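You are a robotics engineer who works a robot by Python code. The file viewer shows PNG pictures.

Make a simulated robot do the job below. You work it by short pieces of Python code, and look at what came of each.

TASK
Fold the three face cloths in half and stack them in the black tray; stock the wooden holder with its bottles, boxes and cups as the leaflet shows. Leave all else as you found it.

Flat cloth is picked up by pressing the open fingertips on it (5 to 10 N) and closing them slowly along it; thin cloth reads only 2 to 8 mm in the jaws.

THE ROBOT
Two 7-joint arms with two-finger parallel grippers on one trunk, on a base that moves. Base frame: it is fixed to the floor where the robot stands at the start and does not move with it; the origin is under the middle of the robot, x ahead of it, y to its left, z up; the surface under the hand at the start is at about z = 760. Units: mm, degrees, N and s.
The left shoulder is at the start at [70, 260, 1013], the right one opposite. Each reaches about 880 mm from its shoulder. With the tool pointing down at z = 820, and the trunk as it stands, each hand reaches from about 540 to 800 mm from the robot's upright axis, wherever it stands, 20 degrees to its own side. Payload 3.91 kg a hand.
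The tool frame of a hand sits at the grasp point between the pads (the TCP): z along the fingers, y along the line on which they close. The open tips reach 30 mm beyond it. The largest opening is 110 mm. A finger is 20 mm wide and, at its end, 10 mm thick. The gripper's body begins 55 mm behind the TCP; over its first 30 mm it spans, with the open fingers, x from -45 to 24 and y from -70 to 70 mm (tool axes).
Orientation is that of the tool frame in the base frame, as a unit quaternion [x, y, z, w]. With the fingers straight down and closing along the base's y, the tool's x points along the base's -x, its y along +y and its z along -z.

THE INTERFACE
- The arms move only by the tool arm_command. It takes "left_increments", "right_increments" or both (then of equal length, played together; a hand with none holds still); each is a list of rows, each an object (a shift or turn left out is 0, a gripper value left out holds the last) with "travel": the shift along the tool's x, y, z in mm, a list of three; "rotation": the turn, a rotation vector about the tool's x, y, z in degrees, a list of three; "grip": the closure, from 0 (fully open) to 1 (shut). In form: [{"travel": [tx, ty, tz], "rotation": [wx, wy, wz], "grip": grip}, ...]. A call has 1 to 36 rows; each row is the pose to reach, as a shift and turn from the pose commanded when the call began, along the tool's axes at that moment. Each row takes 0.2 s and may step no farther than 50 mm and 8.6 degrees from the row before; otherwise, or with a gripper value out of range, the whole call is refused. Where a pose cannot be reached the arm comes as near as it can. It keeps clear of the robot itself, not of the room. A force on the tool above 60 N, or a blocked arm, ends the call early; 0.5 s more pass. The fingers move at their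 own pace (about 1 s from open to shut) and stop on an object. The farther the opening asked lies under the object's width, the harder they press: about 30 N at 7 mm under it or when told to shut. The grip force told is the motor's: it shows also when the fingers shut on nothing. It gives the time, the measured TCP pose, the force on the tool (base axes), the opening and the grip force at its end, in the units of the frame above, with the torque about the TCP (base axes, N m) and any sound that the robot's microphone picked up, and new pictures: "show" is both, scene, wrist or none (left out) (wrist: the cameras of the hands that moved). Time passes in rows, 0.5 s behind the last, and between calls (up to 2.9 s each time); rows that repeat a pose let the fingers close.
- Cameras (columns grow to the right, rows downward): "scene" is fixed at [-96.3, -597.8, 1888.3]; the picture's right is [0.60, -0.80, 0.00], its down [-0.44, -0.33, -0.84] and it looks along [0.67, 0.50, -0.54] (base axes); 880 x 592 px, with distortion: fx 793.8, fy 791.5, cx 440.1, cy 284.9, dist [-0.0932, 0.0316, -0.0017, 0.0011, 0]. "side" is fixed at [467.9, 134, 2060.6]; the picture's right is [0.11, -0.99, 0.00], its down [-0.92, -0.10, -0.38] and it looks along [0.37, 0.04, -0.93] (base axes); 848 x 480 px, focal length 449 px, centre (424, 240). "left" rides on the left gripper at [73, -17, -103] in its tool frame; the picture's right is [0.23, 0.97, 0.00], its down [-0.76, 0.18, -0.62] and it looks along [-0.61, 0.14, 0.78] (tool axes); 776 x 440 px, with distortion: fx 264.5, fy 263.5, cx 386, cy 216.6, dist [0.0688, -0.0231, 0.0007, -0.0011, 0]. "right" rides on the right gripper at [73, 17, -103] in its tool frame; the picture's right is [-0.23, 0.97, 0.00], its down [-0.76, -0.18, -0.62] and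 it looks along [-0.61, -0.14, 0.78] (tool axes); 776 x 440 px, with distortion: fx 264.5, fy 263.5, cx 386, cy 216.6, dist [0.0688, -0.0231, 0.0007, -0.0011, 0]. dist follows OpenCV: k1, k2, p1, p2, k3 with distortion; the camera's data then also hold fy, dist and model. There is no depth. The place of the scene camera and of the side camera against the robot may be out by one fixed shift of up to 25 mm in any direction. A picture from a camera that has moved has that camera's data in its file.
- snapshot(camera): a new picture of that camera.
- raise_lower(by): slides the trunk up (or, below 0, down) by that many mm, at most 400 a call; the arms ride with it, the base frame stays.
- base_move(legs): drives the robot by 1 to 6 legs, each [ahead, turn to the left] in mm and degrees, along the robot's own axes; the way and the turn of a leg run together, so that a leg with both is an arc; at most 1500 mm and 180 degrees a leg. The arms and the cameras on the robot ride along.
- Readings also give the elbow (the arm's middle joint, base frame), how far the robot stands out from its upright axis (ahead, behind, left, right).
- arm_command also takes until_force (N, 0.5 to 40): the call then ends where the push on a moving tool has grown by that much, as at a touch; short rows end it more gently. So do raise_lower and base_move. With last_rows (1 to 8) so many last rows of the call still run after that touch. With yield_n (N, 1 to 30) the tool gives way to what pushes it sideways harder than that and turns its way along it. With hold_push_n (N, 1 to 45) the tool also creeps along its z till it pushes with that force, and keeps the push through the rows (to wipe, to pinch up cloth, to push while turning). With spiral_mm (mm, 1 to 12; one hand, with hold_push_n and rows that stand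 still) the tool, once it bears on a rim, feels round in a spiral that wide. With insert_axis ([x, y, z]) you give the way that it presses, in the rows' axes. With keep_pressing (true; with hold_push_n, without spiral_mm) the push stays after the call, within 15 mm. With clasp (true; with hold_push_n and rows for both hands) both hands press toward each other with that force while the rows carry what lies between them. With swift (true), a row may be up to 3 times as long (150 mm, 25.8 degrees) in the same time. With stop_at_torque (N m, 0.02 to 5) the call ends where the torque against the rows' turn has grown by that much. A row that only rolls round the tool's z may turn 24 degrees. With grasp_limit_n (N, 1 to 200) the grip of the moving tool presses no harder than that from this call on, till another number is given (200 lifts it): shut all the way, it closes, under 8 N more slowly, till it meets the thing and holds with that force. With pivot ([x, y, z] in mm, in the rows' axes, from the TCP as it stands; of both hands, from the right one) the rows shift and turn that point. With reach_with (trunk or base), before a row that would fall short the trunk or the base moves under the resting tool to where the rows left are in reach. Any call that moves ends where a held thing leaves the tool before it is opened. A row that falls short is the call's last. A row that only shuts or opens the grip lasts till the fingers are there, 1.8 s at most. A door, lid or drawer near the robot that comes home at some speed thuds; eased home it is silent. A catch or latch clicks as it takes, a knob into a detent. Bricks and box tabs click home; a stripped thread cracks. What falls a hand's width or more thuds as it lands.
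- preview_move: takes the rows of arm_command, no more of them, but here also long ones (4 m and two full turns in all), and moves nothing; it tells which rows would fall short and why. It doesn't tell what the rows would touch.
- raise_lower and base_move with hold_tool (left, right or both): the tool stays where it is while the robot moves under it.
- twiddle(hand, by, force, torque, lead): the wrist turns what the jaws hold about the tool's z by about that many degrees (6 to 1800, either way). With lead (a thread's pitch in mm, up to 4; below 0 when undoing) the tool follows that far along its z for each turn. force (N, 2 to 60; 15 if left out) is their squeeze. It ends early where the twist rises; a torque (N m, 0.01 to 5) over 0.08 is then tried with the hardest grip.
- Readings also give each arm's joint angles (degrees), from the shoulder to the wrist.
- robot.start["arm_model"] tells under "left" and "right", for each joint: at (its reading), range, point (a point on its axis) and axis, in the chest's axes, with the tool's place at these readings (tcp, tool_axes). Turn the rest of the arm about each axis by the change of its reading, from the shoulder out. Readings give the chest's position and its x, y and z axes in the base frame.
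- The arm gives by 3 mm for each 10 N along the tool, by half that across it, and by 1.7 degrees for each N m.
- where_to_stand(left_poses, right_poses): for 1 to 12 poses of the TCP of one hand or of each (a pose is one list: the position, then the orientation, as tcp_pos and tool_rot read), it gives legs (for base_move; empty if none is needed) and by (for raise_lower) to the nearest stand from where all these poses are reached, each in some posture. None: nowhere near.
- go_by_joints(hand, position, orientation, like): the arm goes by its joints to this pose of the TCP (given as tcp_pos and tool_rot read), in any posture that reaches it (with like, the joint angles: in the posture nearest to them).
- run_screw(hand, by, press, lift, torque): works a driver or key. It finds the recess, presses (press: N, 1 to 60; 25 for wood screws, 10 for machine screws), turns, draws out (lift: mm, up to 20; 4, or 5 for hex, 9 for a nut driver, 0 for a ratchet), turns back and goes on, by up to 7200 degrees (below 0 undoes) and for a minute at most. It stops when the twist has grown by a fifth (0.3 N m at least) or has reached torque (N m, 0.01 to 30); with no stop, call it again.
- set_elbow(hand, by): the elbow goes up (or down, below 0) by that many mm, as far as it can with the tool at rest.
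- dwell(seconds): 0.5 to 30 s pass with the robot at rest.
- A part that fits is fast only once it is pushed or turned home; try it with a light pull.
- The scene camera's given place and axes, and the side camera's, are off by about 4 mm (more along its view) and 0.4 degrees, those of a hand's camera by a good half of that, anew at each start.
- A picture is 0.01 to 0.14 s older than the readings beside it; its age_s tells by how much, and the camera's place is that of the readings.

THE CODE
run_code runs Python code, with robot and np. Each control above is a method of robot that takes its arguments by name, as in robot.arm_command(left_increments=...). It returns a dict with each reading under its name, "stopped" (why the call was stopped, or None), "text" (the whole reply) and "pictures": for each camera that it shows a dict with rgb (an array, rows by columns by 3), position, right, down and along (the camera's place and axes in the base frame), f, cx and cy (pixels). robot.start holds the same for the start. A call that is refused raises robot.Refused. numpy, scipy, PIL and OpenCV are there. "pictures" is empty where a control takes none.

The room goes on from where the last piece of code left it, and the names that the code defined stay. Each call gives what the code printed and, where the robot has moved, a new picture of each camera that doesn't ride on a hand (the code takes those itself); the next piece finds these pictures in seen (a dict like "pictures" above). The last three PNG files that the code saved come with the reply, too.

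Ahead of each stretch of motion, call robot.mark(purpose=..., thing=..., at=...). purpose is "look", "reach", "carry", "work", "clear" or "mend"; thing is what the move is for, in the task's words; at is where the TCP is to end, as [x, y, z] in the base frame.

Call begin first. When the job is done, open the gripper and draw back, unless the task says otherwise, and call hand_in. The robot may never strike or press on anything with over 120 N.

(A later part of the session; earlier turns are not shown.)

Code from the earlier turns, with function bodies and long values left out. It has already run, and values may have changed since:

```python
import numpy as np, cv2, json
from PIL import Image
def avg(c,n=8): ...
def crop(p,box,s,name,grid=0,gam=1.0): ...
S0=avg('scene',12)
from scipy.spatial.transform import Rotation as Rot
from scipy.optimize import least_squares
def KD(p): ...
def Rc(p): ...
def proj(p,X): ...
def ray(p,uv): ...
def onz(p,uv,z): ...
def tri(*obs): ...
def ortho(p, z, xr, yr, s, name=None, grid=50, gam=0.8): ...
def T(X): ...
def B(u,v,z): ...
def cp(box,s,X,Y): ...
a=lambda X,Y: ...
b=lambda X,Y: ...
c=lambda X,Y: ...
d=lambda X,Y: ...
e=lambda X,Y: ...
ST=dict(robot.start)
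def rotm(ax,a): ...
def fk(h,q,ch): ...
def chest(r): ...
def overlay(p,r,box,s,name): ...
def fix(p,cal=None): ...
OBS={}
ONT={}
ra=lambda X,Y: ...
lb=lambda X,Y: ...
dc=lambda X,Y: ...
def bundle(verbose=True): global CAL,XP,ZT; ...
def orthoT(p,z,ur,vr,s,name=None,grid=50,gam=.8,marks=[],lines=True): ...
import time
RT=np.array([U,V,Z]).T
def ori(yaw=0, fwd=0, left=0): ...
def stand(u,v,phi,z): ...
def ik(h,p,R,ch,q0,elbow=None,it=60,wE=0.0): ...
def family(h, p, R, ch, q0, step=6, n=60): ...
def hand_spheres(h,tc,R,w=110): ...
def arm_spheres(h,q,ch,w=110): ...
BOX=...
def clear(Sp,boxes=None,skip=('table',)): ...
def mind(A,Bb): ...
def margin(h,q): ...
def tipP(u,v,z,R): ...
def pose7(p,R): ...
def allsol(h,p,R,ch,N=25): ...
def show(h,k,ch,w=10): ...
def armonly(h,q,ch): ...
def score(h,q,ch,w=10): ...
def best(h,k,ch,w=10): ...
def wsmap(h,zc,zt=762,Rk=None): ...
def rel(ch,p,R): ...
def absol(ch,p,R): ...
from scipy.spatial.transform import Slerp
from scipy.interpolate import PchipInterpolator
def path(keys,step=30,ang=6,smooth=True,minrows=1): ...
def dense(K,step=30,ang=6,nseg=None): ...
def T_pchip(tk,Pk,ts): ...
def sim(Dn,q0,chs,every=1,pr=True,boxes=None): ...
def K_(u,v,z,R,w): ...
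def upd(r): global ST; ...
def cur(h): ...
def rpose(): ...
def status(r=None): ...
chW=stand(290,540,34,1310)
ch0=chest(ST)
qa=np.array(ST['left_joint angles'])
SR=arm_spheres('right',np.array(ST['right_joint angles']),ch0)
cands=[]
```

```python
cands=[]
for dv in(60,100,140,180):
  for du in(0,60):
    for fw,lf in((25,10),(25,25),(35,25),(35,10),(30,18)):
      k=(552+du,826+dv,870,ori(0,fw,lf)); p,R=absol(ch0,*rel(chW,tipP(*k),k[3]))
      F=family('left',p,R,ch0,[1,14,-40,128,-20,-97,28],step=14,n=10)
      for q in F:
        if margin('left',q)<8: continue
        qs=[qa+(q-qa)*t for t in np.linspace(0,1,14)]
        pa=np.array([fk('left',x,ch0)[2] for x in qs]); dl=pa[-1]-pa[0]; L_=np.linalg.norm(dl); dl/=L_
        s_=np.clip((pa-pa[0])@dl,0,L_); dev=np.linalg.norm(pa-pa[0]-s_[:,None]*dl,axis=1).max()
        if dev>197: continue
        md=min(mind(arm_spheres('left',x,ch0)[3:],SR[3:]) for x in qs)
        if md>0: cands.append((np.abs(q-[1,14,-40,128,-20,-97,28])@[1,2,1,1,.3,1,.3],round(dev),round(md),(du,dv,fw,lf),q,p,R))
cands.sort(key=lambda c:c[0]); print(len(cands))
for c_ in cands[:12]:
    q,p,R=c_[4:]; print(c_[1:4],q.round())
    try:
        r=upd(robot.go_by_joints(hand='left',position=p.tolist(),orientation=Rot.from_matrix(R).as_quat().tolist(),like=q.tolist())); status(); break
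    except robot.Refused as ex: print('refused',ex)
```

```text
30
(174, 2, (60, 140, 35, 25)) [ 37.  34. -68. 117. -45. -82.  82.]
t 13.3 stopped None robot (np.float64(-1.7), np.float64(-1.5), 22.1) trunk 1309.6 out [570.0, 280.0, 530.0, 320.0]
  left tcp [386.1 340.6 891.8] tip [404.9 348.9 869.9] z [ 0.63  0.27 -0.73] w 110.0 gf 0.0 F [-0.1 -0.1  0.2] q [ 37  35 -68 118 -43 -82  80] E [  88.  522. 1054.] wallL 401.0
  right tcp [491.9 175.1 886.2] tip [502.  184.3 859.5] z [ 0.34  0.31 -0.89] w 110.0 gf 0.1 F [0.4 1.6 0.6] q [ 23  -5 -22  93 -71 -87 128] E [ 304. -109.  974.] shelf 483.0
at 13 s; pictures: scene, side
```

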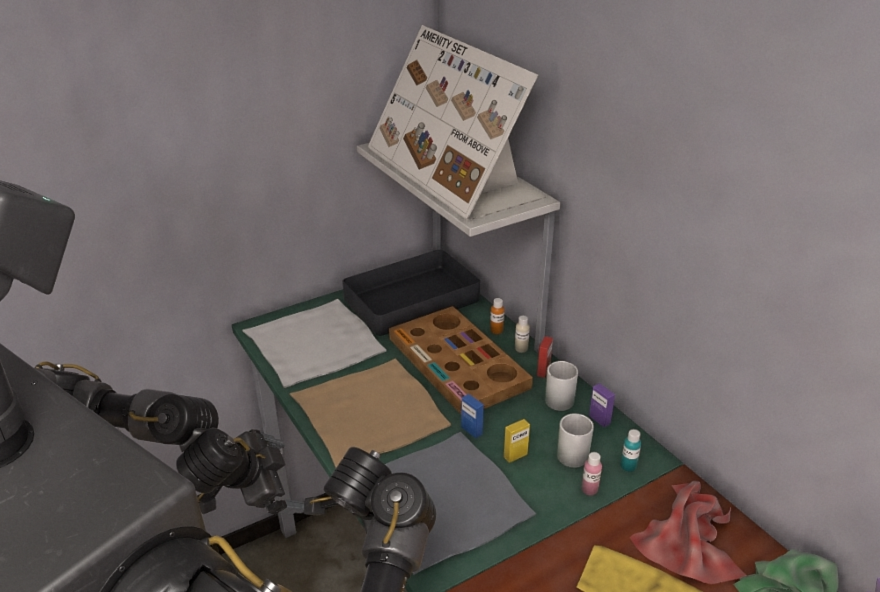

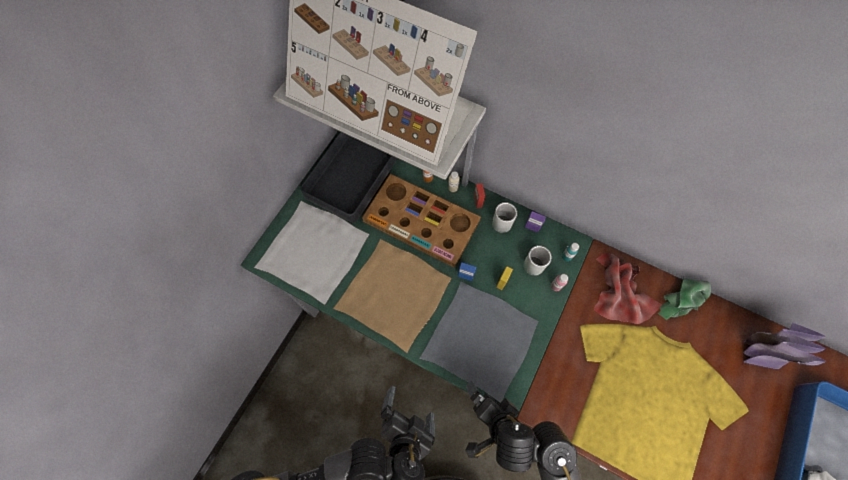

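```python
def avg(c,n=8):
    ims=[]
    for i in range(n):
        p=robot.snapshot(camera=c)['pictures'][c]; ims.append(p['rgb'].astype(float))
    p=dict(p); p['rgb']=np.clip(np.mean(ims,0),0,255).astype(np.uint8); p['name']=c; return p
S1=avg('scene',12); D1=avg('side',12)
CMD={}; WID={'left':110,'right':110}
def sync(hs=('left','right')):
    for h in hs: CMD[h]=cur(h)
sync()
def rows_of(h,L,grip=True):
    p0,R0_=CMD[h]; rows=[]
    for p,R,w in L:
        d_={'travel':(R0_.T@(p-p0)).round(2).tolist(),'rotation':np.degrees(Rot.from_matrix(R0_.T@R).as_rotvec()).round(3).tolist()}
        if grip: d_['grip']=float(np.clip(1-w/110,0,1))
        rows.append(d_)
    return rows
def qnow(): return {h:np.array(ST[h+'_joint angles']) for h in('left','right')}
def plan(K,step=30,ang=6,nseg=None):
    K2={}
    for h,k in K.items():
        w=WID[h]; L=[(CMD[h][0],CMD[h][1],w)]
        for x in k:
            w=w if x[2] is None else x[2]; L.append((x[0],x[1],w))
        K2[h]=L
    return dense(K2,step,ang,nseg)
def run(Dn,**kw):
    a_={h+'_increments':rows_of(h,L) for h,L in Dn.items()}
    r=upd(robot.arm_command(**a_,**kw))
    for h,L in Dn.items():
        WID[h]=L[-1][2]; p,R=cur(h); er=p-L[-1][0]; ea=np.degrees(Rot.from_matrix(R@L[-1][1].T).magnitude())
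        if r['stopped'] or np.linalg.norm(er)>3 or ea>1.5 or 'hold_push_n' in kw: CMD[h]=(p,R); print('   ',h,'off by',T(er),round(ea,1))
        else: CMD[h]=(L[-1][0],L[-1][1])
    status(r); return r
def prev(Dn):
    r=robot.preview_move(**{h+'_increments':rows_of(h,L) for h,L in Dn.items()}); print('preview:',r['text'])
def check(Dn,every=100,boxes=None):
    q=qnow(); return sim(Dn,{h:q[h] for h in Dn},chest(ST),every,boxes=boxes)
ch0=chest(ST)
k=(552,826,860,ori(0,25,10)); p,R=absol(ch0,*rel(chW,tipP(*k),k[3]))
Dn=plan({'left':[(p,R,55)],'right':[(*CMD['right'],55)]})
check(Dn); prev(Dn)
r=run(Dn)
```

```text
0 l [ 20  27 -47 120 -48 -86  67] e0 m24 tab2 314 | r [ 23  -5 -21  93 -71 -87 128] e0 m13 tab2 215 | arms 57
4 l [ -5   4 -25 128 -41 -97  31] e0 m16 tab2 352 | r [ 23  -5 -21  93 -71 -87 128] e0 m13 tab2 215 | arms 51
{'l:marg': 16, 'l:err': 0, 'r:marg': 13, 'r:err': 0, 'arms': 50}
preview: every row is in reach
t 14.8 stopped None robot (np.float64(-1.7), np.float64(-1.5), 22.1) trunk 1310.6 out [560.0, 280.0, 360.0, 320.0]
  left tcp [303.1 221.9 886.7] tip [316.4 224.  859.9] z [ 0.45  0.07 -0.89] w 54.6 gf 0.1 F [ 0.2 -0.2  0.2] q [ -4   6 -28 128 -36 -97  29] E [-42. 289. 932.] shelf 622.0
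  right tcp [492.2 174.7 886.1] tip [502.3 183.9 859.4] z [ 0.34  0.31 -0.89] w 55.3 gf 0.1 F [0.4 1.4 0.4] q [ 23  -5 -22  93 -70 -87 128] E [ 306. -110.  976.] shelf 490.0
  >> ["left joints allow a turn about the tool's z of: [200.0, -140.0]", "right joints allow a turn about the tool's z of: [150.0, -320.0]"]
at 15 s; pictures: scene, side
```

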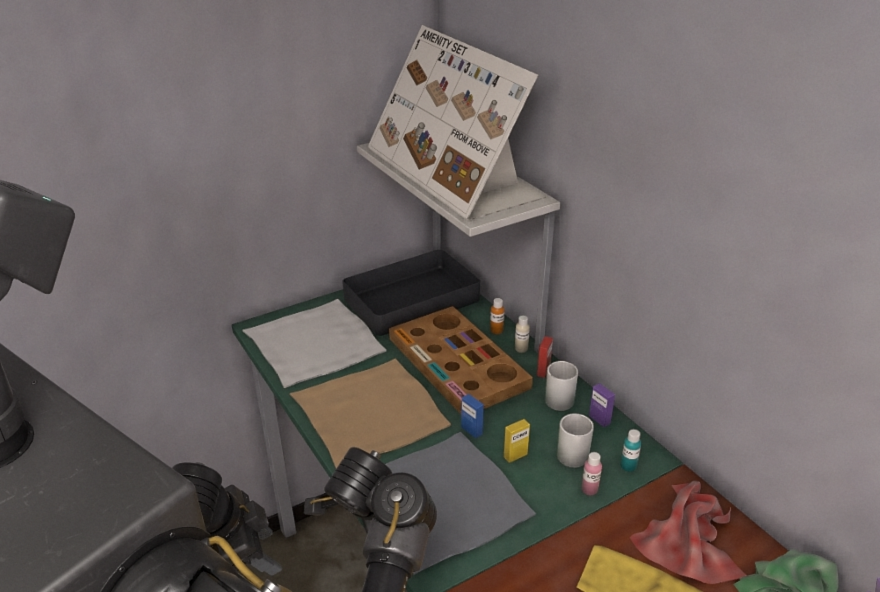

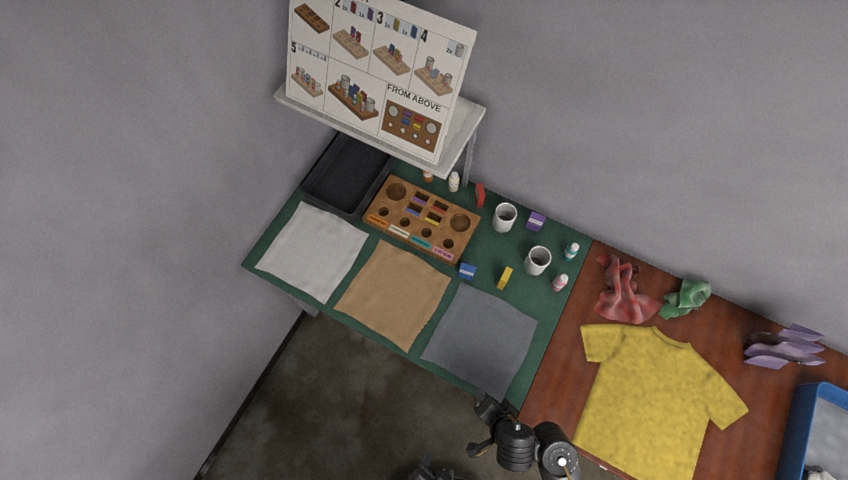

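```python
def drive_sim(p0,legs,n=12):
    u_,v_,ph=p0; out=[]
    for d_,t_ in legs:
        for i in range(n):
            a_=np.radians(ph+t_/n/2); u_+=d_/n*np.cos(a_); v_+=d_/n*np.sin(a_); ph+=t_/n; out.append((u_,v_,ph))
    return out
def drive_check(legs):
    q=qnow(); zc=ST['chest position'][2]; w={}
    for s_ in drive_sim(rpose(),legs):
        ch=stand(*s_,zc)
        for h in q:
            Sp=arm_spheres(h,q[h],ch,ST[h+'_gripper_width'])
            for k_,v_ in clear(Sp,skip=('tab2',)).items(): w[h[0]+k_]=min(w.get(h[0]+k_,1e9),v_)
    print('end',np.round(s_,1),{k:v for k,v in w.items() if v<120})
def solve_legs(goal,L2):
    p0=rpose()
    f=lambda x: np.array(drive_sim(p0,[(0,x[0]-p0[2]),(x[1],0),(L2,goal[2]-x[0])],40)[-1][:2])-goal[:2]
    x=least_squares(f,[70,200]).x; return [[0,round(x[0]-p0[2],1)],[round(x[1],1),0],[L2,round(goal[2]-x[0],1)]]
for L2 in(300,450,600):
    lg=solve_legs((290,540,34),L2); print(lg); drive_check(lg)
```

```text
[[0, np.float64(48.2)], [np.float64(327.8), 0], [300, np.float64(-36.3)]]
end [289.8 540.1  34. ] {'lwallL': 99.0, 'ltable': 92.0, 'rshelf': 104.0, 'rwallL': 106.0, 'rtable': 85.0, 'rthings': 29.0}
[[0, np.float64(54.7)], [np.float64(184.5), 0], [450, np.float64(-42.8)]]
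end [290.1 540.   34. ] {'lwallL': 99.0, 'ltable': 92.0, 'rshelf': 103.0, 'rtable': 85.0, 'rthings': 28.0}
[[0, np.float64(64.1)], [np.float64(39.3), 0], [600, np.float64(-52.2)]]
end [289.8 540.2  34. ] {'lwallL': 99.0, 'ltable': 92.0, 'rshelf': 104.0, 'rtable': 85.0, 'rthings': 29.0}
at 15 s; pictures: none, as the robot has not moved
```

```python
robot.mark(purpose='reach',thing='white face cloth',at=tipP(552,826,762,ori()).round().tolist())
r=upd(robot.base_move(legs=[[0,54.7],[184.5,0],[280,-26.6]])); sync(); status()
```

```text
t 21.0 stopped None robot (np.float64(167.6), np.float64(426.9), 50.0) trunk 1310.6 out [560.0, 280.0, 360.0, 320.0]
  left tcp [328.1 765.8 886.9] tip [338.9 773.9 860.1] z [ 0.36  0.27 -0.89] w 54.6 gf 0.0 F [ 0.1 -0.1  0.3] q [ -4   6 -28 128 -36 -97  29] E [ -7. 662. 932.] wallL 181.0
  right tcp [517.1 813.3 887. ] tip [521.7 826.2 860.3] z [ 0.15  0.43 -0.89] w 55.3 gf 0.0 F [-0.5  1.4  0.7] q [ 23  -5 -22  93 -70 -87 128] E [488. 474. 975.] wallL 131.0
at 21 s; pictures: scene, side
```

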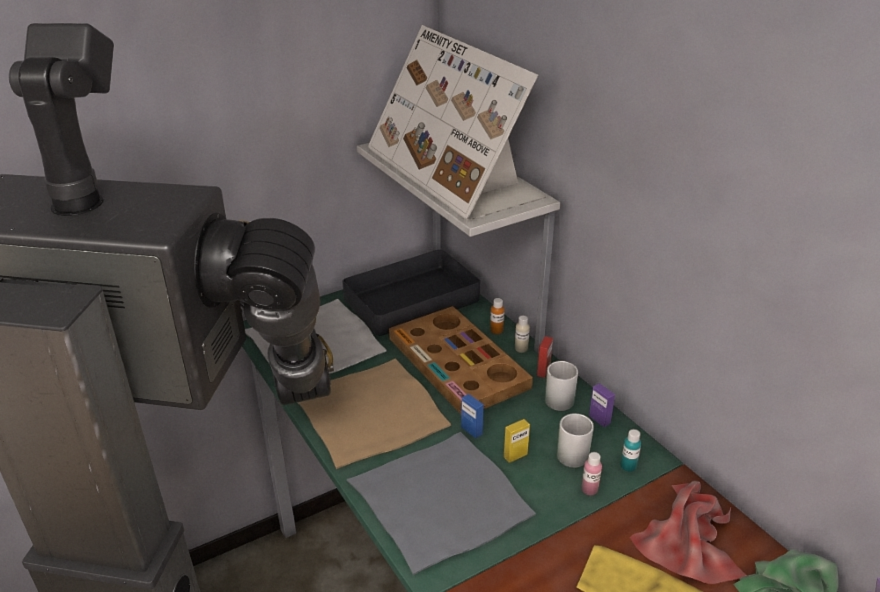

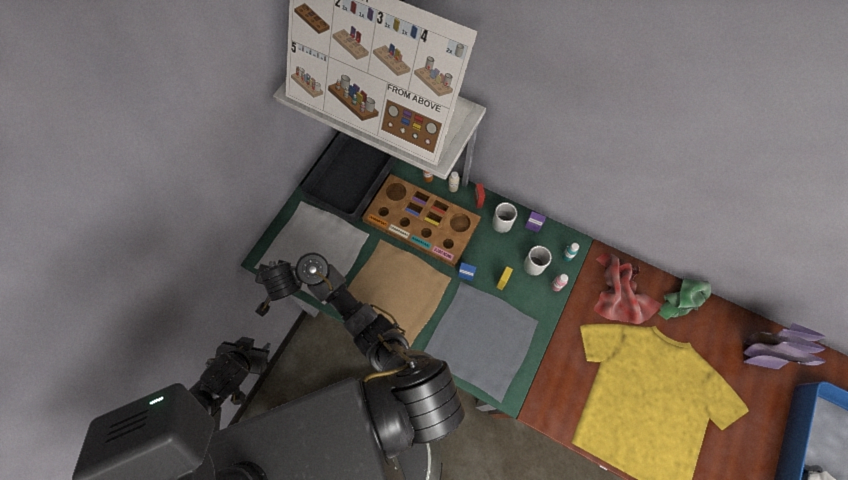

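```python
D2=avg('side',6); S2=avg('scene',6); L2=avg('left',4); R2=avg('right',4)
ch=chest(ST); Df=fix(D2); Sf=fix(S2)
for z_ in(100,200,300,400): print(z_,[(ch[1].T@(onz(Df,uv,z_)-ch[0])).round()[:2] for uv in((441,460),(436,445),(440,478))])
# chest corner: top front right seen in both
X,r_=tri((Sf,(219,187)),(Df,(359,377))); print('chest top FR',(ch[1].T@(X-ch[0])).round(),r_)
crop(D2,(230,330,500,480),4,'a.png',20,gam=.5)
Image.fromarray(np.vstack([L2['rgb'],R2['rgb']])).save('b.png')
for zc_ in(-150,-200,-250,-300): print(zc_,[(ch[1].T@(onz(Sf,uv,ch[0][2]+zc_)-ch[0])).round()[:2] for uv in((205,407),(243,341))])
```

```text
100 [array([-116., -256.]), array([ -60., -258.]), array([-173., -228.])]
200 [array([-109., -255.]), array([ -55., -257.]), array([-162., -229.])]
300 [array([-101., -255.]), array([ -50., -257.]), array([-151., -230.])]
400 [array([ -93., -254.]), array([ -45., -256.]), array([-141., -231.])]
chest top FR [ 120. -180.   88.] [4. 4.]
-150 [array([ -67., -191.]), array([  83., -190.])]
-200 [array([ -15., -161.]), array([ 146., -160.])]
-250 [array([  37., -130.]), array([ 209., -129.])]
-300 [array([  89., -100.]), array([272., -99.])]
at 21 s; pictures: a.png, b.png
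```

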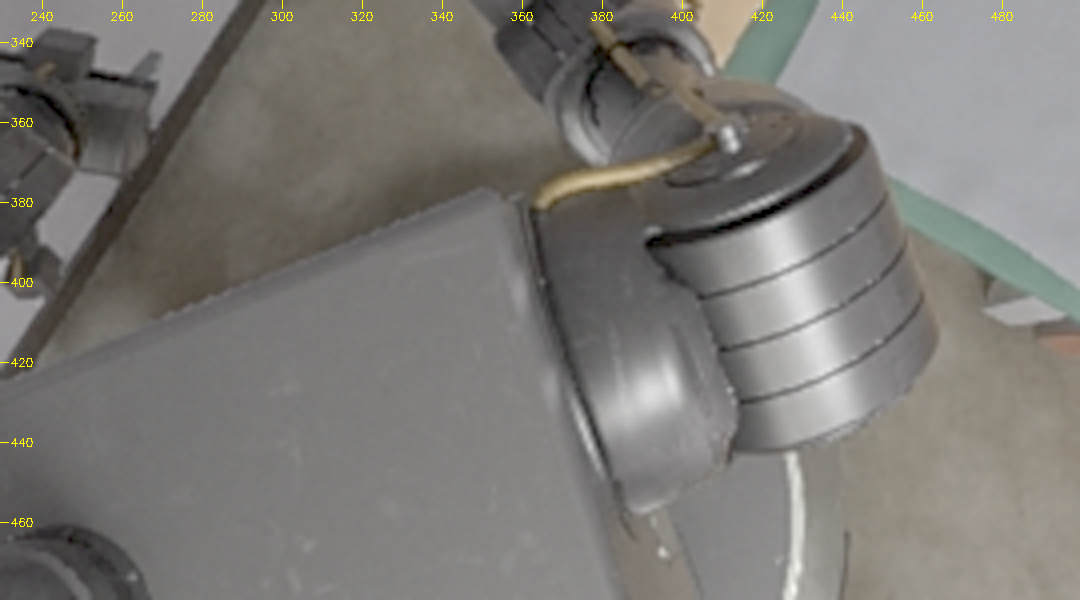

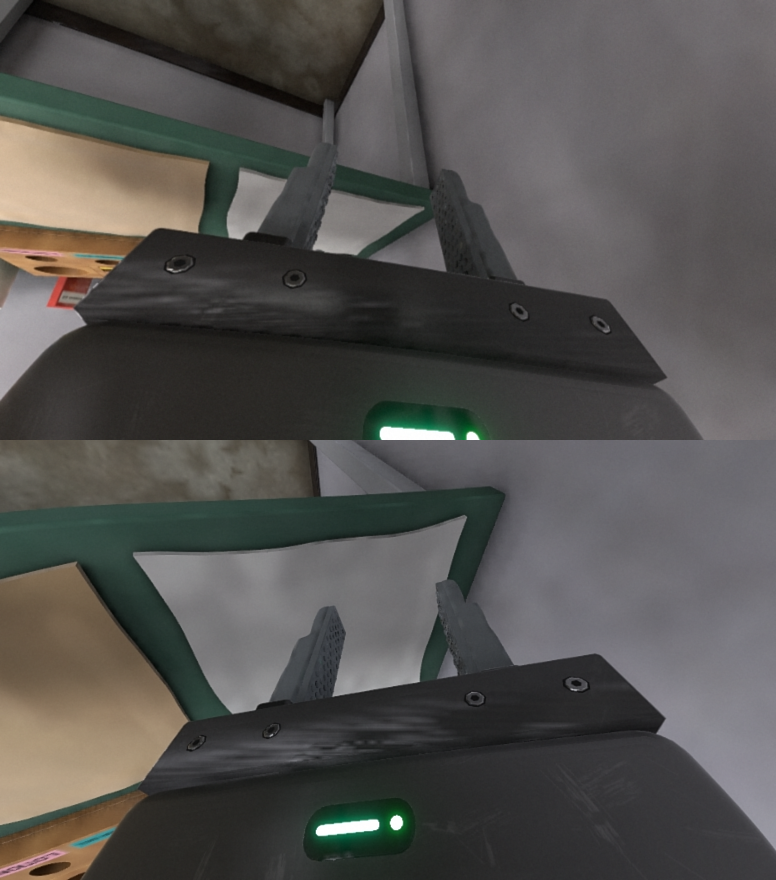

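```python
def toolcam(p,h):
    tc,R=cur(h); q=dict(fix(p)); q['position']=R.T@(q['position']-tc)
    for k in('right','down','along'): q[k]=R.T@q[k]
    return q
Lt=toolcam(L2,'left'); print(Lt['position'])
for uv in((157,228),(607,298),(76,309),(665,377)):
    v=ray(Lt,uv); o=Lt['position']; print(uv,(o+v*(24-o[0])/v[0]).round(1),(o+v*(-55-o[2])/v[2]).round(1))
crop(R2,(0,0,560,330),2.4,'a.png',20,gam=.7)
crop(L2,(0,60,560,330),2.4,'b.png',20,gam=.7)
```

```text
[  72.18188282  -17.30068976 -102.68371295]
(157, 228) [ 24.  -55.7 -58.6] [ 20.  -58.8 -55. ]
(607, 298) [ 24.   55.7 -58.4] [ 20.3  61.3 -55. ]
(76, 309) [ 24.  -55.3 -77.7] [-19.8 -89.9 -55. ]
(665, 377) [ 24.   55.1 -77.9] [-20.6 122.1 -55. ]
at 21 s; pictures: a.png, b.png
```

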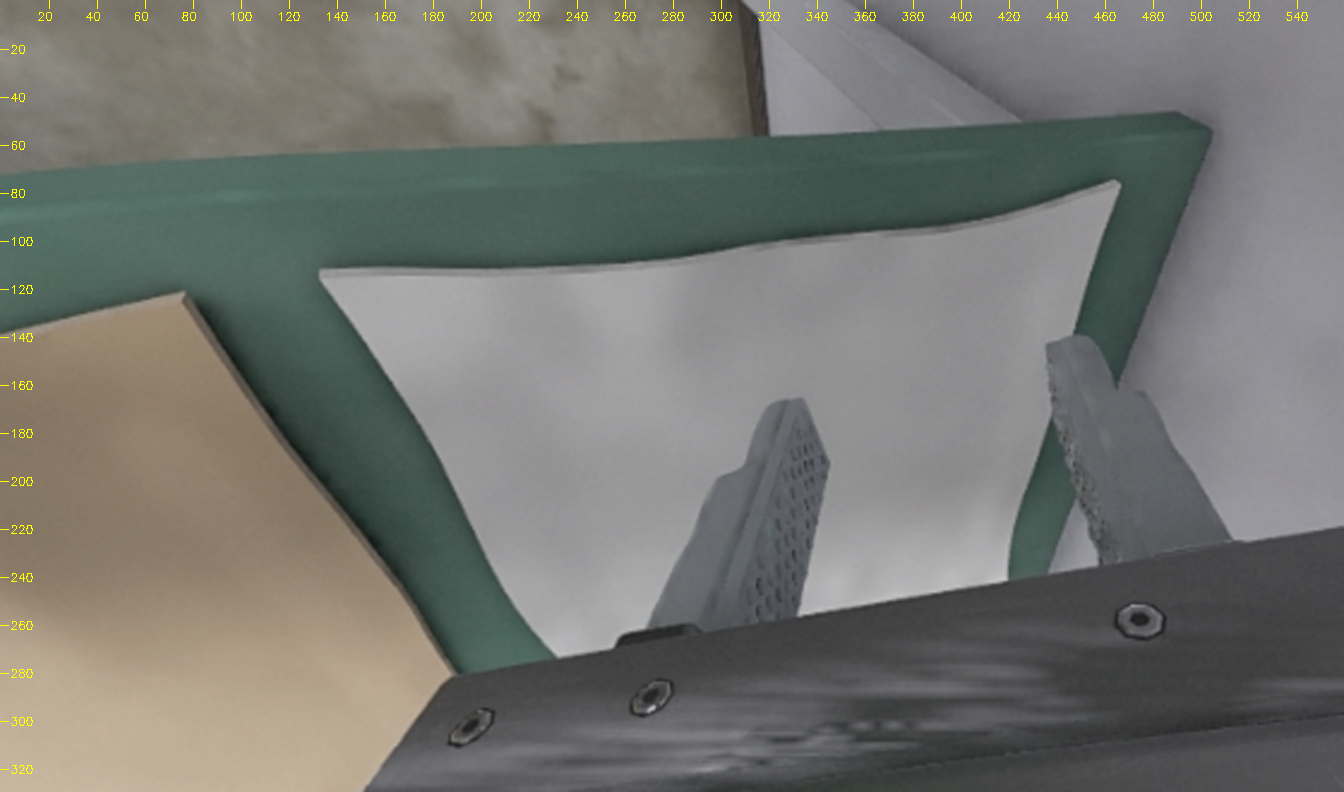

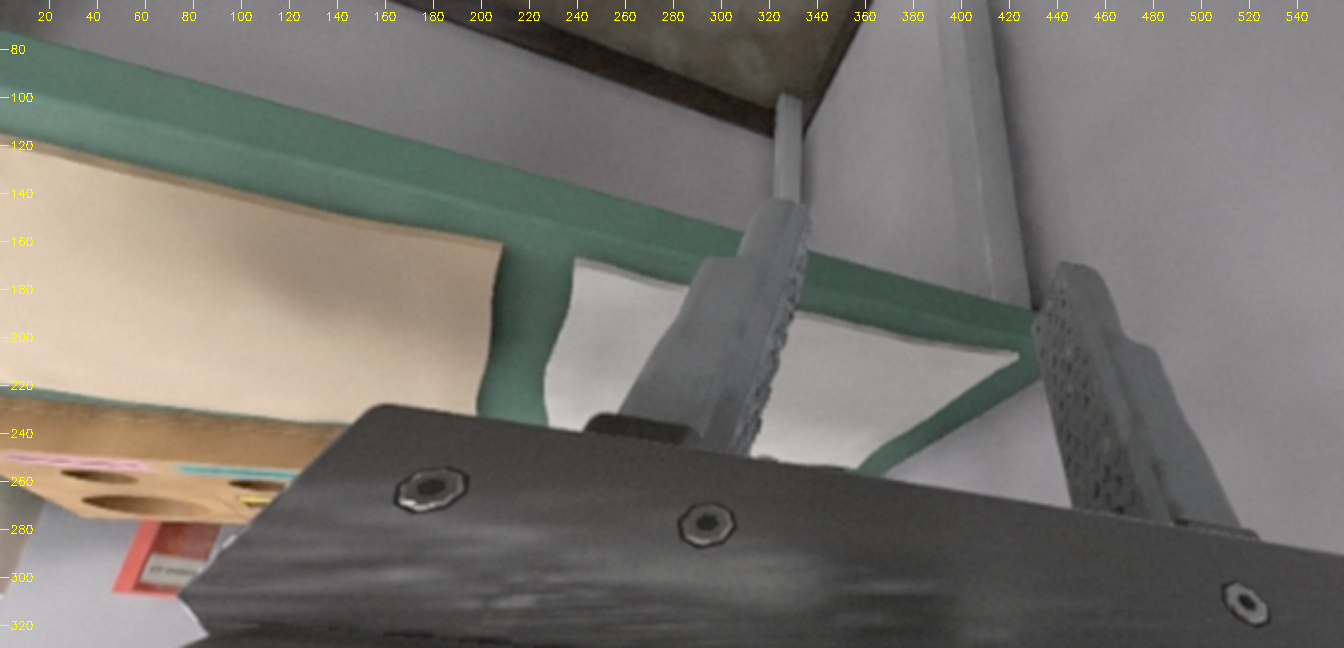

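```python
r2=lambda X,Y: cp((0,0),2.4,X,Y); l2=lambda X,Y: cp((0,60),2.4,X,Y)
OBS['white FR']+=[(R2,r2(320,274),1.),(L2,l2(574,260),1.)]
OBS['tan FL']+=[(R2,r2(182,301),1.),(L2,l2(501,247),1.)]
OBS['white FL']=[(S0,c(367,120),.7),(R2,r2(1120,185),1.),(L2,l2(1018,356),1.)]; ONT['white FL']=2.5
OBS['tabFL']=[(S0,c(336,103),.8),(R2,r2(1213,133),1.)]; ONT['tabFL']=0
bundle(False)
for k in('white FR','white FL','white BR','white BL','tan FL','tabFL','shelf FR top','shelf FL top'): print(k,T(XP[k]))
def traj_tray(un=834,uf=1024,v0=920,v1=822,zt=925):
    return {'left':[K_(700,v0-15,zt,ori(0,28,20),5),K_(un,v0,zt,ori(0,28,22),5),K_(un,v0,868,ori(0,22,20),5),K_(un,v1,775,ori(0,12,12),5)],
            'right':[K_(890,v0-15,zt-12,ori(0,32,36),5),K_(uf,v0,zt-40,ori(0,30,34),5),K_(uf,v0,868,ori(0,28,30),5),K_(uf,v1,775,ori(0,20,14),5)]}
import io,contextlib
def qsim(Dn,q,ch):
    w={}; q=dict(q); n=len(Dn['left'])
    for i in range(n):
        Sp={}; c_=ch[i] if isinstance(ch,list) else ch
        for h in Dn:
            p,R,wd=Dn[h][i]; q[h],e_=ik(h,p,R,c_,q[h],it=12); Sp[h]=arm_spheres(h,q[h],c_,wd)
            cl=clear(Sp[h],skip=('table','things','tab2')); cl.update(clear(Sp[h][:16],{k:BOX[k] for k in('things','tab2')})); cl['marg']=3*margin(h,q[h]); cl['err']=100-100*e_
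            for k_,v_ in cl.items(): w[h[0]+k_]=min(w.get(h[0]+k_,1e9),round(v_))
        w['arms']=min(w.get('arms',1e9),round(mind(Sp['left'][3:],Sp['right'][3:])))
    return q,w
def wmin(*ws):
    o={}
    for w in ws:
        for k,v in w.items(): o[k]=min(o.get(k,1e9),v)
    return o
res=[]; t=time.time(); chn=chest(ST)
for u_ in(280,320,360):
  for v_ in(500,540,580):
    for ph in(22,28,34,40):
      for zc in(1280,1310):
        ch=stand(u_,v_,ph,zc)
        st={h:(*absol(ch,*rel(chn,*CMD[h])),55) for h in CMD}
        K={'left':[st['left'],K_(552,826,762,ori(),55),K_(552,826,850,ori(0,20,10),5),K_(580,860,922,ori(0,30,18),5)],
           'right':[st['right'],K_(742,826,762,ori(),55),K_(742,826,850,ori(0,14,18),5),K_(770,860,922,ori(0,28,32),5)]}
        tt=traj_tray()
        for h in K: K[h]+=tt[h]
        q,w=qsim(dense(K,45,8),qnow(),ch); res.append((min(w.values()),(u_,v_,ph,zc),{k:v for k,v in w.items() if v<35}))
for x in sorted(res,key=lambda x:-x[0])[:12]: print(x)
print(time.time()-t)
```

```text
{'scene': [-0.16, 1.06, -1.45, 0.09, 0.1, 0.13], 'side': [-0.44, -0.69, 0.25, -0.02, -0.02, -0.02], 'left': [1.26, -0.36, 2.67, 0.05, 0.08, -0.04], 'right': [-1.13, 1.0, -3.19, -0.05, -0.04, 0.05], 'shift': [-10.0, 0.69, -13.87]} ZT 760.5 cost 14.4
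white FR [519.7 701.7 762.2]
white FL [514.6 951.9 763.2]
white BR [772.3 703.3 762.8]
white BL [768.9 955.7 762.8]
tan FL [522.  674.8 763.4]
tabFL [500.6 992.7 760.4]
shelf FR top [ 860.2  501.3 1150.6]
shelf FL top [ 862.3  987.4 1142.9]
(-22, (280, 540, 34, 1280), {'lwallL': -2, 'lmarg': 12, 'rshelf': -22, 'rleaf': 1, 'rmarg': 0, 'arms': 18})
(-25, (280, 580, 28, 1280), {'lwallL': -25, 'lmarg': 0, 'rshelf': -19, 'rleaf': 5, 'rmarg': 0, 'arms': 18})
(-25, (280, 580, 34, 1280), {'lwallL': -25, 'lmarg': 3, 'rshelf': -16, 'rleaf': 8, 'rmarg': 0, 'arms': 19})
(-32, (320, 500, 34, 1280), {'lwallL': 28, 'lmarg': 11, 'rshelf': -32, 'rleaf': -12, 'rmarg': 15, 'arms': 18})
(-34, (280, 580, 34, 1310), {'lwallL': -34, 'lmarg': 0, 'lerr': -26, 'rshelf': -24, 'rleaf': -3, 'rmarg': 0, 'arms': 19})
(-35, (320, 580, 28, 1280), {'lwallL': -20, 'lmarg': 0, 'lerr': -35, 'rshelf': -30, 'rleaf': -14, 'rmarg': 0, 'arms': 19})
(-38, (320, 580, 28, 1310), {'lwallL': -34, 'lmarg': 11, 'rshelf': -38, 'rleaf': -14, 'rmarg': 0, 'arms': 18})
(-45, (320, 540, 34, 1310), {'lwallL': -11, 'lmarg': 21, 'rshelf': -45, 'rleaf': -26, 'rmarg': 11, 'arms': 18})
(-46, (320, 540, 34, 1280), {'lwallL': 3, 'lmarg': 9, 'rshelf': -46, 'rleaf': -30, 'rmarg': 0, 'arms': 19})
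(-48, (320, 580, 40, 1280), {'lwallL': -18, 'lmarg': 2, 'rshelf': -48, 'rleaf': -27, 'rthings': 31, 'rmarg': 0, 'arms': 19})
(-49, (320, 500, 40, 1310), {'lwallL': 20, 'lmarg': 15, 'rshelf': -49, 'rleaf': -34, 'rmarg': 20, 'arms': 18})
(-53, (320, 580, 34, 1310), {'lwallL': -34, 'lmarg': 17, 'rshelf': -53, 'rleaf': -42, 'rmarg': 0, 'arms': 19})
4.47697901725769
at 21 s; pictures: none, as the robot has not moved
```

```python
def qsim1(h,L,q,ch):
    w={}
    for i,(p,R,wd) in enumerate(L):
        c_=ch[i] if isinstance(ch,list) else ch
        q,e_=ik(h,p,R,c_,q,it=12); Sp=arm_spheres(h,q,c_,wd)
        cl=clear(Sp,skip=('table','things','tab2')); cl.update(clear(Sp[:16],{k:BOX[k] for k in('things','tab2')})); cl['marg']=3*margin(h,q); cl['err']=100-100*e_
        for k_,v_ in cl.items(): w[k_]=min(w.get(k_,1e9),round(v_))
    return q,w
res=[]; t=time.time()
for u_ in(280,320,360):
  for v_ in(480,520,560):
    for ph in(26,34,42):
        ch=stand(u_,v_,ph,1310)
        st={h:(*absol(ch,*rel(chn,*CMD[h])),55) for h in CMD}
        K={'left':[st['left'],K_(552,826,762,ori(),55),K_(552,826,850,ori(0,20,10),5),K_(640,880,922,ori(0,30,18),5)],
           'right':[st['right'],K_(742,826,762,ori(),55),K_(742,826,850,ori(0,14,18),5),K_(830,880,922,ori(0,28,32),5)]}
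        q,w1=qsim(dense(K,45,8),qnow(),ch)
        if min(w1.values())<8: continue
        for zc in(1160,1210,1260):
            ch2=stand(u_,v_,ph,zc); tt=traj_tray(); o={}
            for h in K:
                q2,w2=qsim1(h,[K[h][-1]]*4,q[h],[stand(u_,v_,ph,z) for z in np.linspace(1310,zc,5)[1:]])
                L=dense({h:[K[h][-1]]+tt[h]},45,8)[h]
                F=family(h,*K[h][-1][:2],ch2,q2,step=16,n=8); bs=(-999,None,None,None)
                base=min(qsim1(h,L,q2,ch2)[1].values())
                for qq in F:
                    w3=qsim1(h,L,qq,ch2)[1]; m=min(w3.values())
                    if m>bs[0]: bs=(m,qq.round().astype(int).tolist(),round(fk(h,qq,ch2)[0][3][2]-fk(h,q2,ch2)[0][3][2]),min(w3,key=w3.get))
                o[h]=(base,min(w2.values()))+bs
            res.append((min(o['left'][2],o['right'][2]),(u_,v_,ph,zc),min(w1.values()),o))
for x in sorted(res,key=lambda x:-x[0])[:14]: print(x)
print(time.time()-t)
```

```text
(22, (360, 520, 42, 1260), 11, {'left': (21, 21, 22, [12, 5, -35, 133, -12, -108, 6], 3, 'marg'), 'right': (-43, 0, 27, [31, 8, -48, 108, 6, -91, 87], -2, 'shelf')})
(19, (320, 520, 34, 1260), 26, {'left': (18, 18, 19, [10, 2, -25, 132, -21, -109, 10], 1, 'marg'), 'right': (-29, 30, 33, [31, -3, -45, 96, 23, -84, 58], -54, 'shelf')})
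(16, (320, 480, 42, 1260), 11, {'left': (15, 31, 16, [11, -16, -6, 124, -47, -105, 5], 8, 'marg'), 'right': (-46, 26, 32, [33, 1, -44, 96, 24, -85, 63], -49, 'shelf')})
(10, (320, 480, 42, 1210), 11, {'left': (8, 4, 10, [20, -3, -27, 128, -8, -113, -7], -5, 'marg'), 'right': (-19, 0, 24, [37, 1, -41, 100, 17, -93, 68], -22, 'things')})
(3, (320, 560, 26, 1260), 19, {'left': (1, 3, 3, [2, -7, -12, 139, -42, -114, 19], 2, 'marg'), 'right': (-10, 34, 29, [30, -6, -42, 97, -2, -83, 73], -56, 'shelf')})
(-59, (280, 480, 42, 1210), 34, {'left': (-59, 11, -59, [19, -21, -6, 119, -47, -112, 5], 9, 'err'), 'right': (-2, 13, 33, [36, -1, -33, 96, 15, -89, 61], -41, 'shelf')})
(-379, (280, 520, 34, 1260), 29, {'left': (16, 22, 19, [15, 1, -27, 125, -22, -107, 13], 2, 'wallL'), 'right': (-402, 39, -379, [30, -8, -34, 92, 25, -80, 45], -61, 'err')})
(-618, (320, 480, 34, 1260), 19, {'left': (26, 26, 28, [12, 7, -24, 131, -7, -106, -2], 4, 'marg'), 'right': (-678, 33, -618, [34, -8, -44, 88, 20, -80, 61], -62, 'err')})
(-999, (280, 480, 34, 1160), 18, {'left': (-1098, -1546, -999, None, None, None), 'right': (-439, 5, -434, [43, -10, -33, 90, 9, -91, 62], -56, 'err')})
(-999, (280, 480, 34, 1210), 18, {'left': (7, 3, 9, [21, 2, -25, 127, -5, -114, -4], 2, 'marg'), 'right': (-1484, 36, -999, None, None, None)})
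(-999, (280, 480, 34, 1260), 18, {'left': (27, 30, 29, [13, -12, -4, 123, -44, -106, 9], 5, 'marg'), 'right': (-2641, 40, -999, None, None, None)})
(-999, (280, 480, 42, 1160), 34, {'left': (-115, -685, -999, None, None, None), 'right': (3, 0, 30, [41, -1, -33, 99, 18, -96, 59], -29, 'things')})
(-999, (280, 480, 42, 1260), 34, {'left': (-1097, 37, -999, None, None, None), 'right': (-12, 36, 32, [32, -2, -33, 92, 27, -81, 50], -60, 'shelf')})
(-999, (280, 520, 34, 1160), 29, {'left': (-1570, -1952, -999, None, None, None), 'right': (5, 0, 32, [39, -8, -30, 99, 4, -95, 63], -37, 'shelf')})
13.30913233757019
at 21 s; pictures: none, as the robot has not moved
```

```python
lg=[[91,-30],[90,15]]; drive_check(lg)
r=upd(robot.base_move(legs=lg)); sync(); status()
L3=avg('left',3); R3=avg('right',3)
Image.fromarray(np.vstack([L3['rgb'],R3['rgb']])).save('b.png')
```

```text
end [320.9 519.9  35. ] {'ltable': 92.0, 'rshelf': 79.0, 'rleaf': 100.0, 'rtable': 87.0, 'rthings': 2.0}
t 24.4 stopped None robot (np.float64(320.5), np.float64(522.1), 35.3) trunk 1310.6 out [560.0, 280.0, 360.0, 320.0]
  left tcp [562.6 805.8 886.8] tip [575.1 810.9 860. ] z [ 0.42  0.17 -0.89] w 54.6 gf 0.0 F [ 0.2 -0.3  0. ] q [ -4   6 -28 128 -35 -97  29] E [211. 791. 932.] wallL 121.0
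  right tcp [757.3 803.6 887.2] tip [765.1 814.9 860.5] z [ 0.26  0.37 -0.89] w 55.3 gf 0.1 F [0.1 1.4 0.4] q [ 23  -5 -22  93 -70 -87 128] E [642. 483. 975.] shelf 80.0
at 24 s; pictures: scene, side, b.png
```

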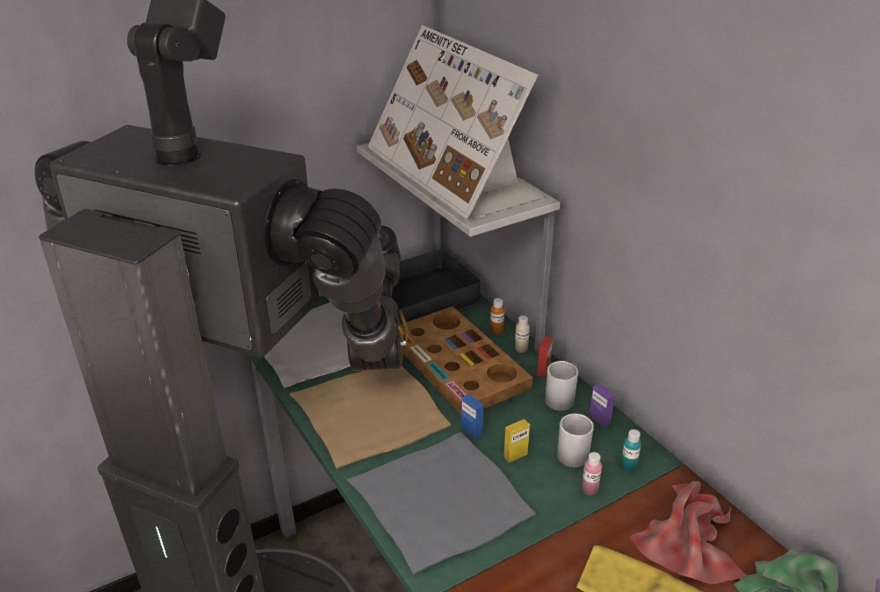

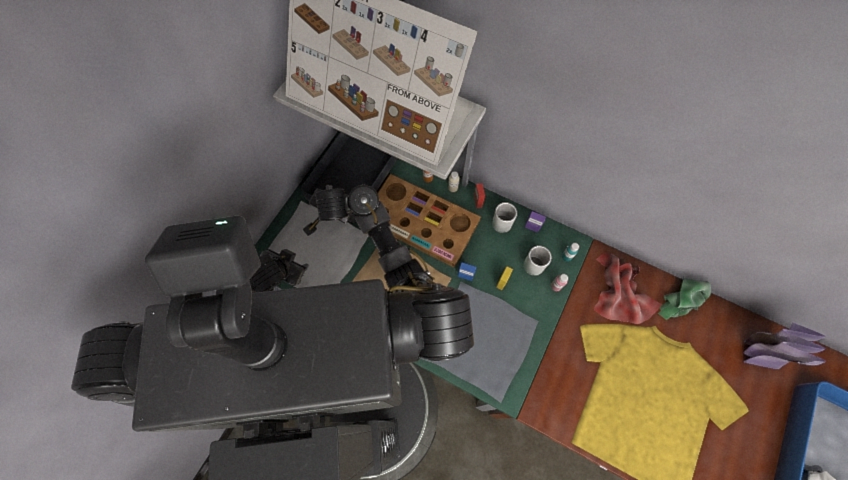

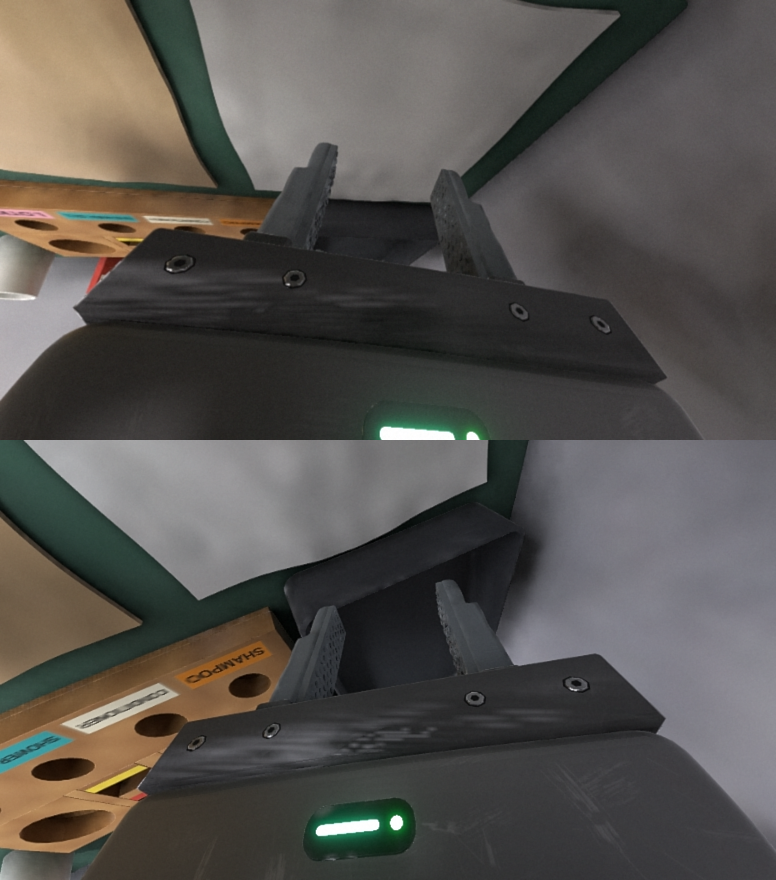

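```python
def mk(purpose,thing,p): robot.mark(purpose=purpose,thing=thing,at=np.round(p).tolist())
Dn=plan({'left':[K_(553,826,800,ori(0,5,2),55),K_(553,826,767,ori(),55)],'right':[K_(747,828,800,ori(0,3,4),55),K_(747,828,767,ori(),55)]},step=22,ang=6)
check(Dn); prev(Dn)
mk('reach','white face cloth',Dn['right'][-1][0])
r=run(Dn,show='wrist')
def wrist(r,name='w.png',gam=.75):
    ims=[r['pictures'][h]['rgb'] for h in('left','right') if h in r['pictures']]
    Image.fromarray((255*(np.vstack(ims)/255.)**gam).astype(np.uint8)).save(name)
    out={}
    for h in('left','right'):
        if h in r['pictures']: out[h]=dict(r['pictures'][h],name=h)
    return out
W4=wrist(r)
```

```text
0 l [ -7   1 -22 126 -31 -99  17] e0 m16 wallL 125 | r [ 24  -9 -19  86 -71 -91 126] e0 m13 shelf 82 | arms 51
5 l [  -3   -6  -14  106  -25 -107    2] e0 m8 wallL 102 | r [ 36 -13 -22  50 -59 -86 119] e0 m10 things 70 | arms 49
{'l:marg': 8, 'l:err': 0, 'r:marg': 9, 'r:err': 0, 'arms': 49}
preview: left hand would fall short: row 3, 4, 5, 6 (row 3: the arm would meet the robot's body; short by 14.0 mm and 5.0 degrees; another posture of the arm reaches the last pose; with reach_with the robot looks for a place from which the rows are in reach)
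    left off by [ 0.4 -6.5 61.6] 15.5
    right off by [-0.6 -4.4 47.3] 10.3
t 25.9 stopped None robot (np.float64(320.5), np.float64(522.1), 35.3) trunk 1310.8 out [560.0, 280.0, 320.0, 330.0]
  left tcp [553.4 819.5 858.6] tip [560.8 822.5 829.7] z [ 0.25  0.1  -0.96] w 54.6 gf 0.1 F [ 0.4 -0.1  0.1] q [  -7   -3  -18  122  -28 -102    8] E [229. 740. 933.] wallL 115.0
  right tcp [746.4 823.6 844.3] tip [749.6 827.9 814.8] z [ 0.11  0.14 -0.98] w 55.3 gf 0.0 F [-0.2  0.5  0. ] q [ 32 -13 -17  67 -80 -92 136] E [ 653.  549. 1014.] shelf 71.0
  >> ["left hand out of reach, approached as far as the arm can: row 3 (row 3: the arm would meet the robot's body; short by 14.0 mm and 5.0 degrees)", "left joints allow a turn about the tool's z of: [0.0, -170.0]", "right joints allow a turn about the tool's z of: [0.0, -310.0]"]
at 26 s; pictures: scene, side, w.png
```

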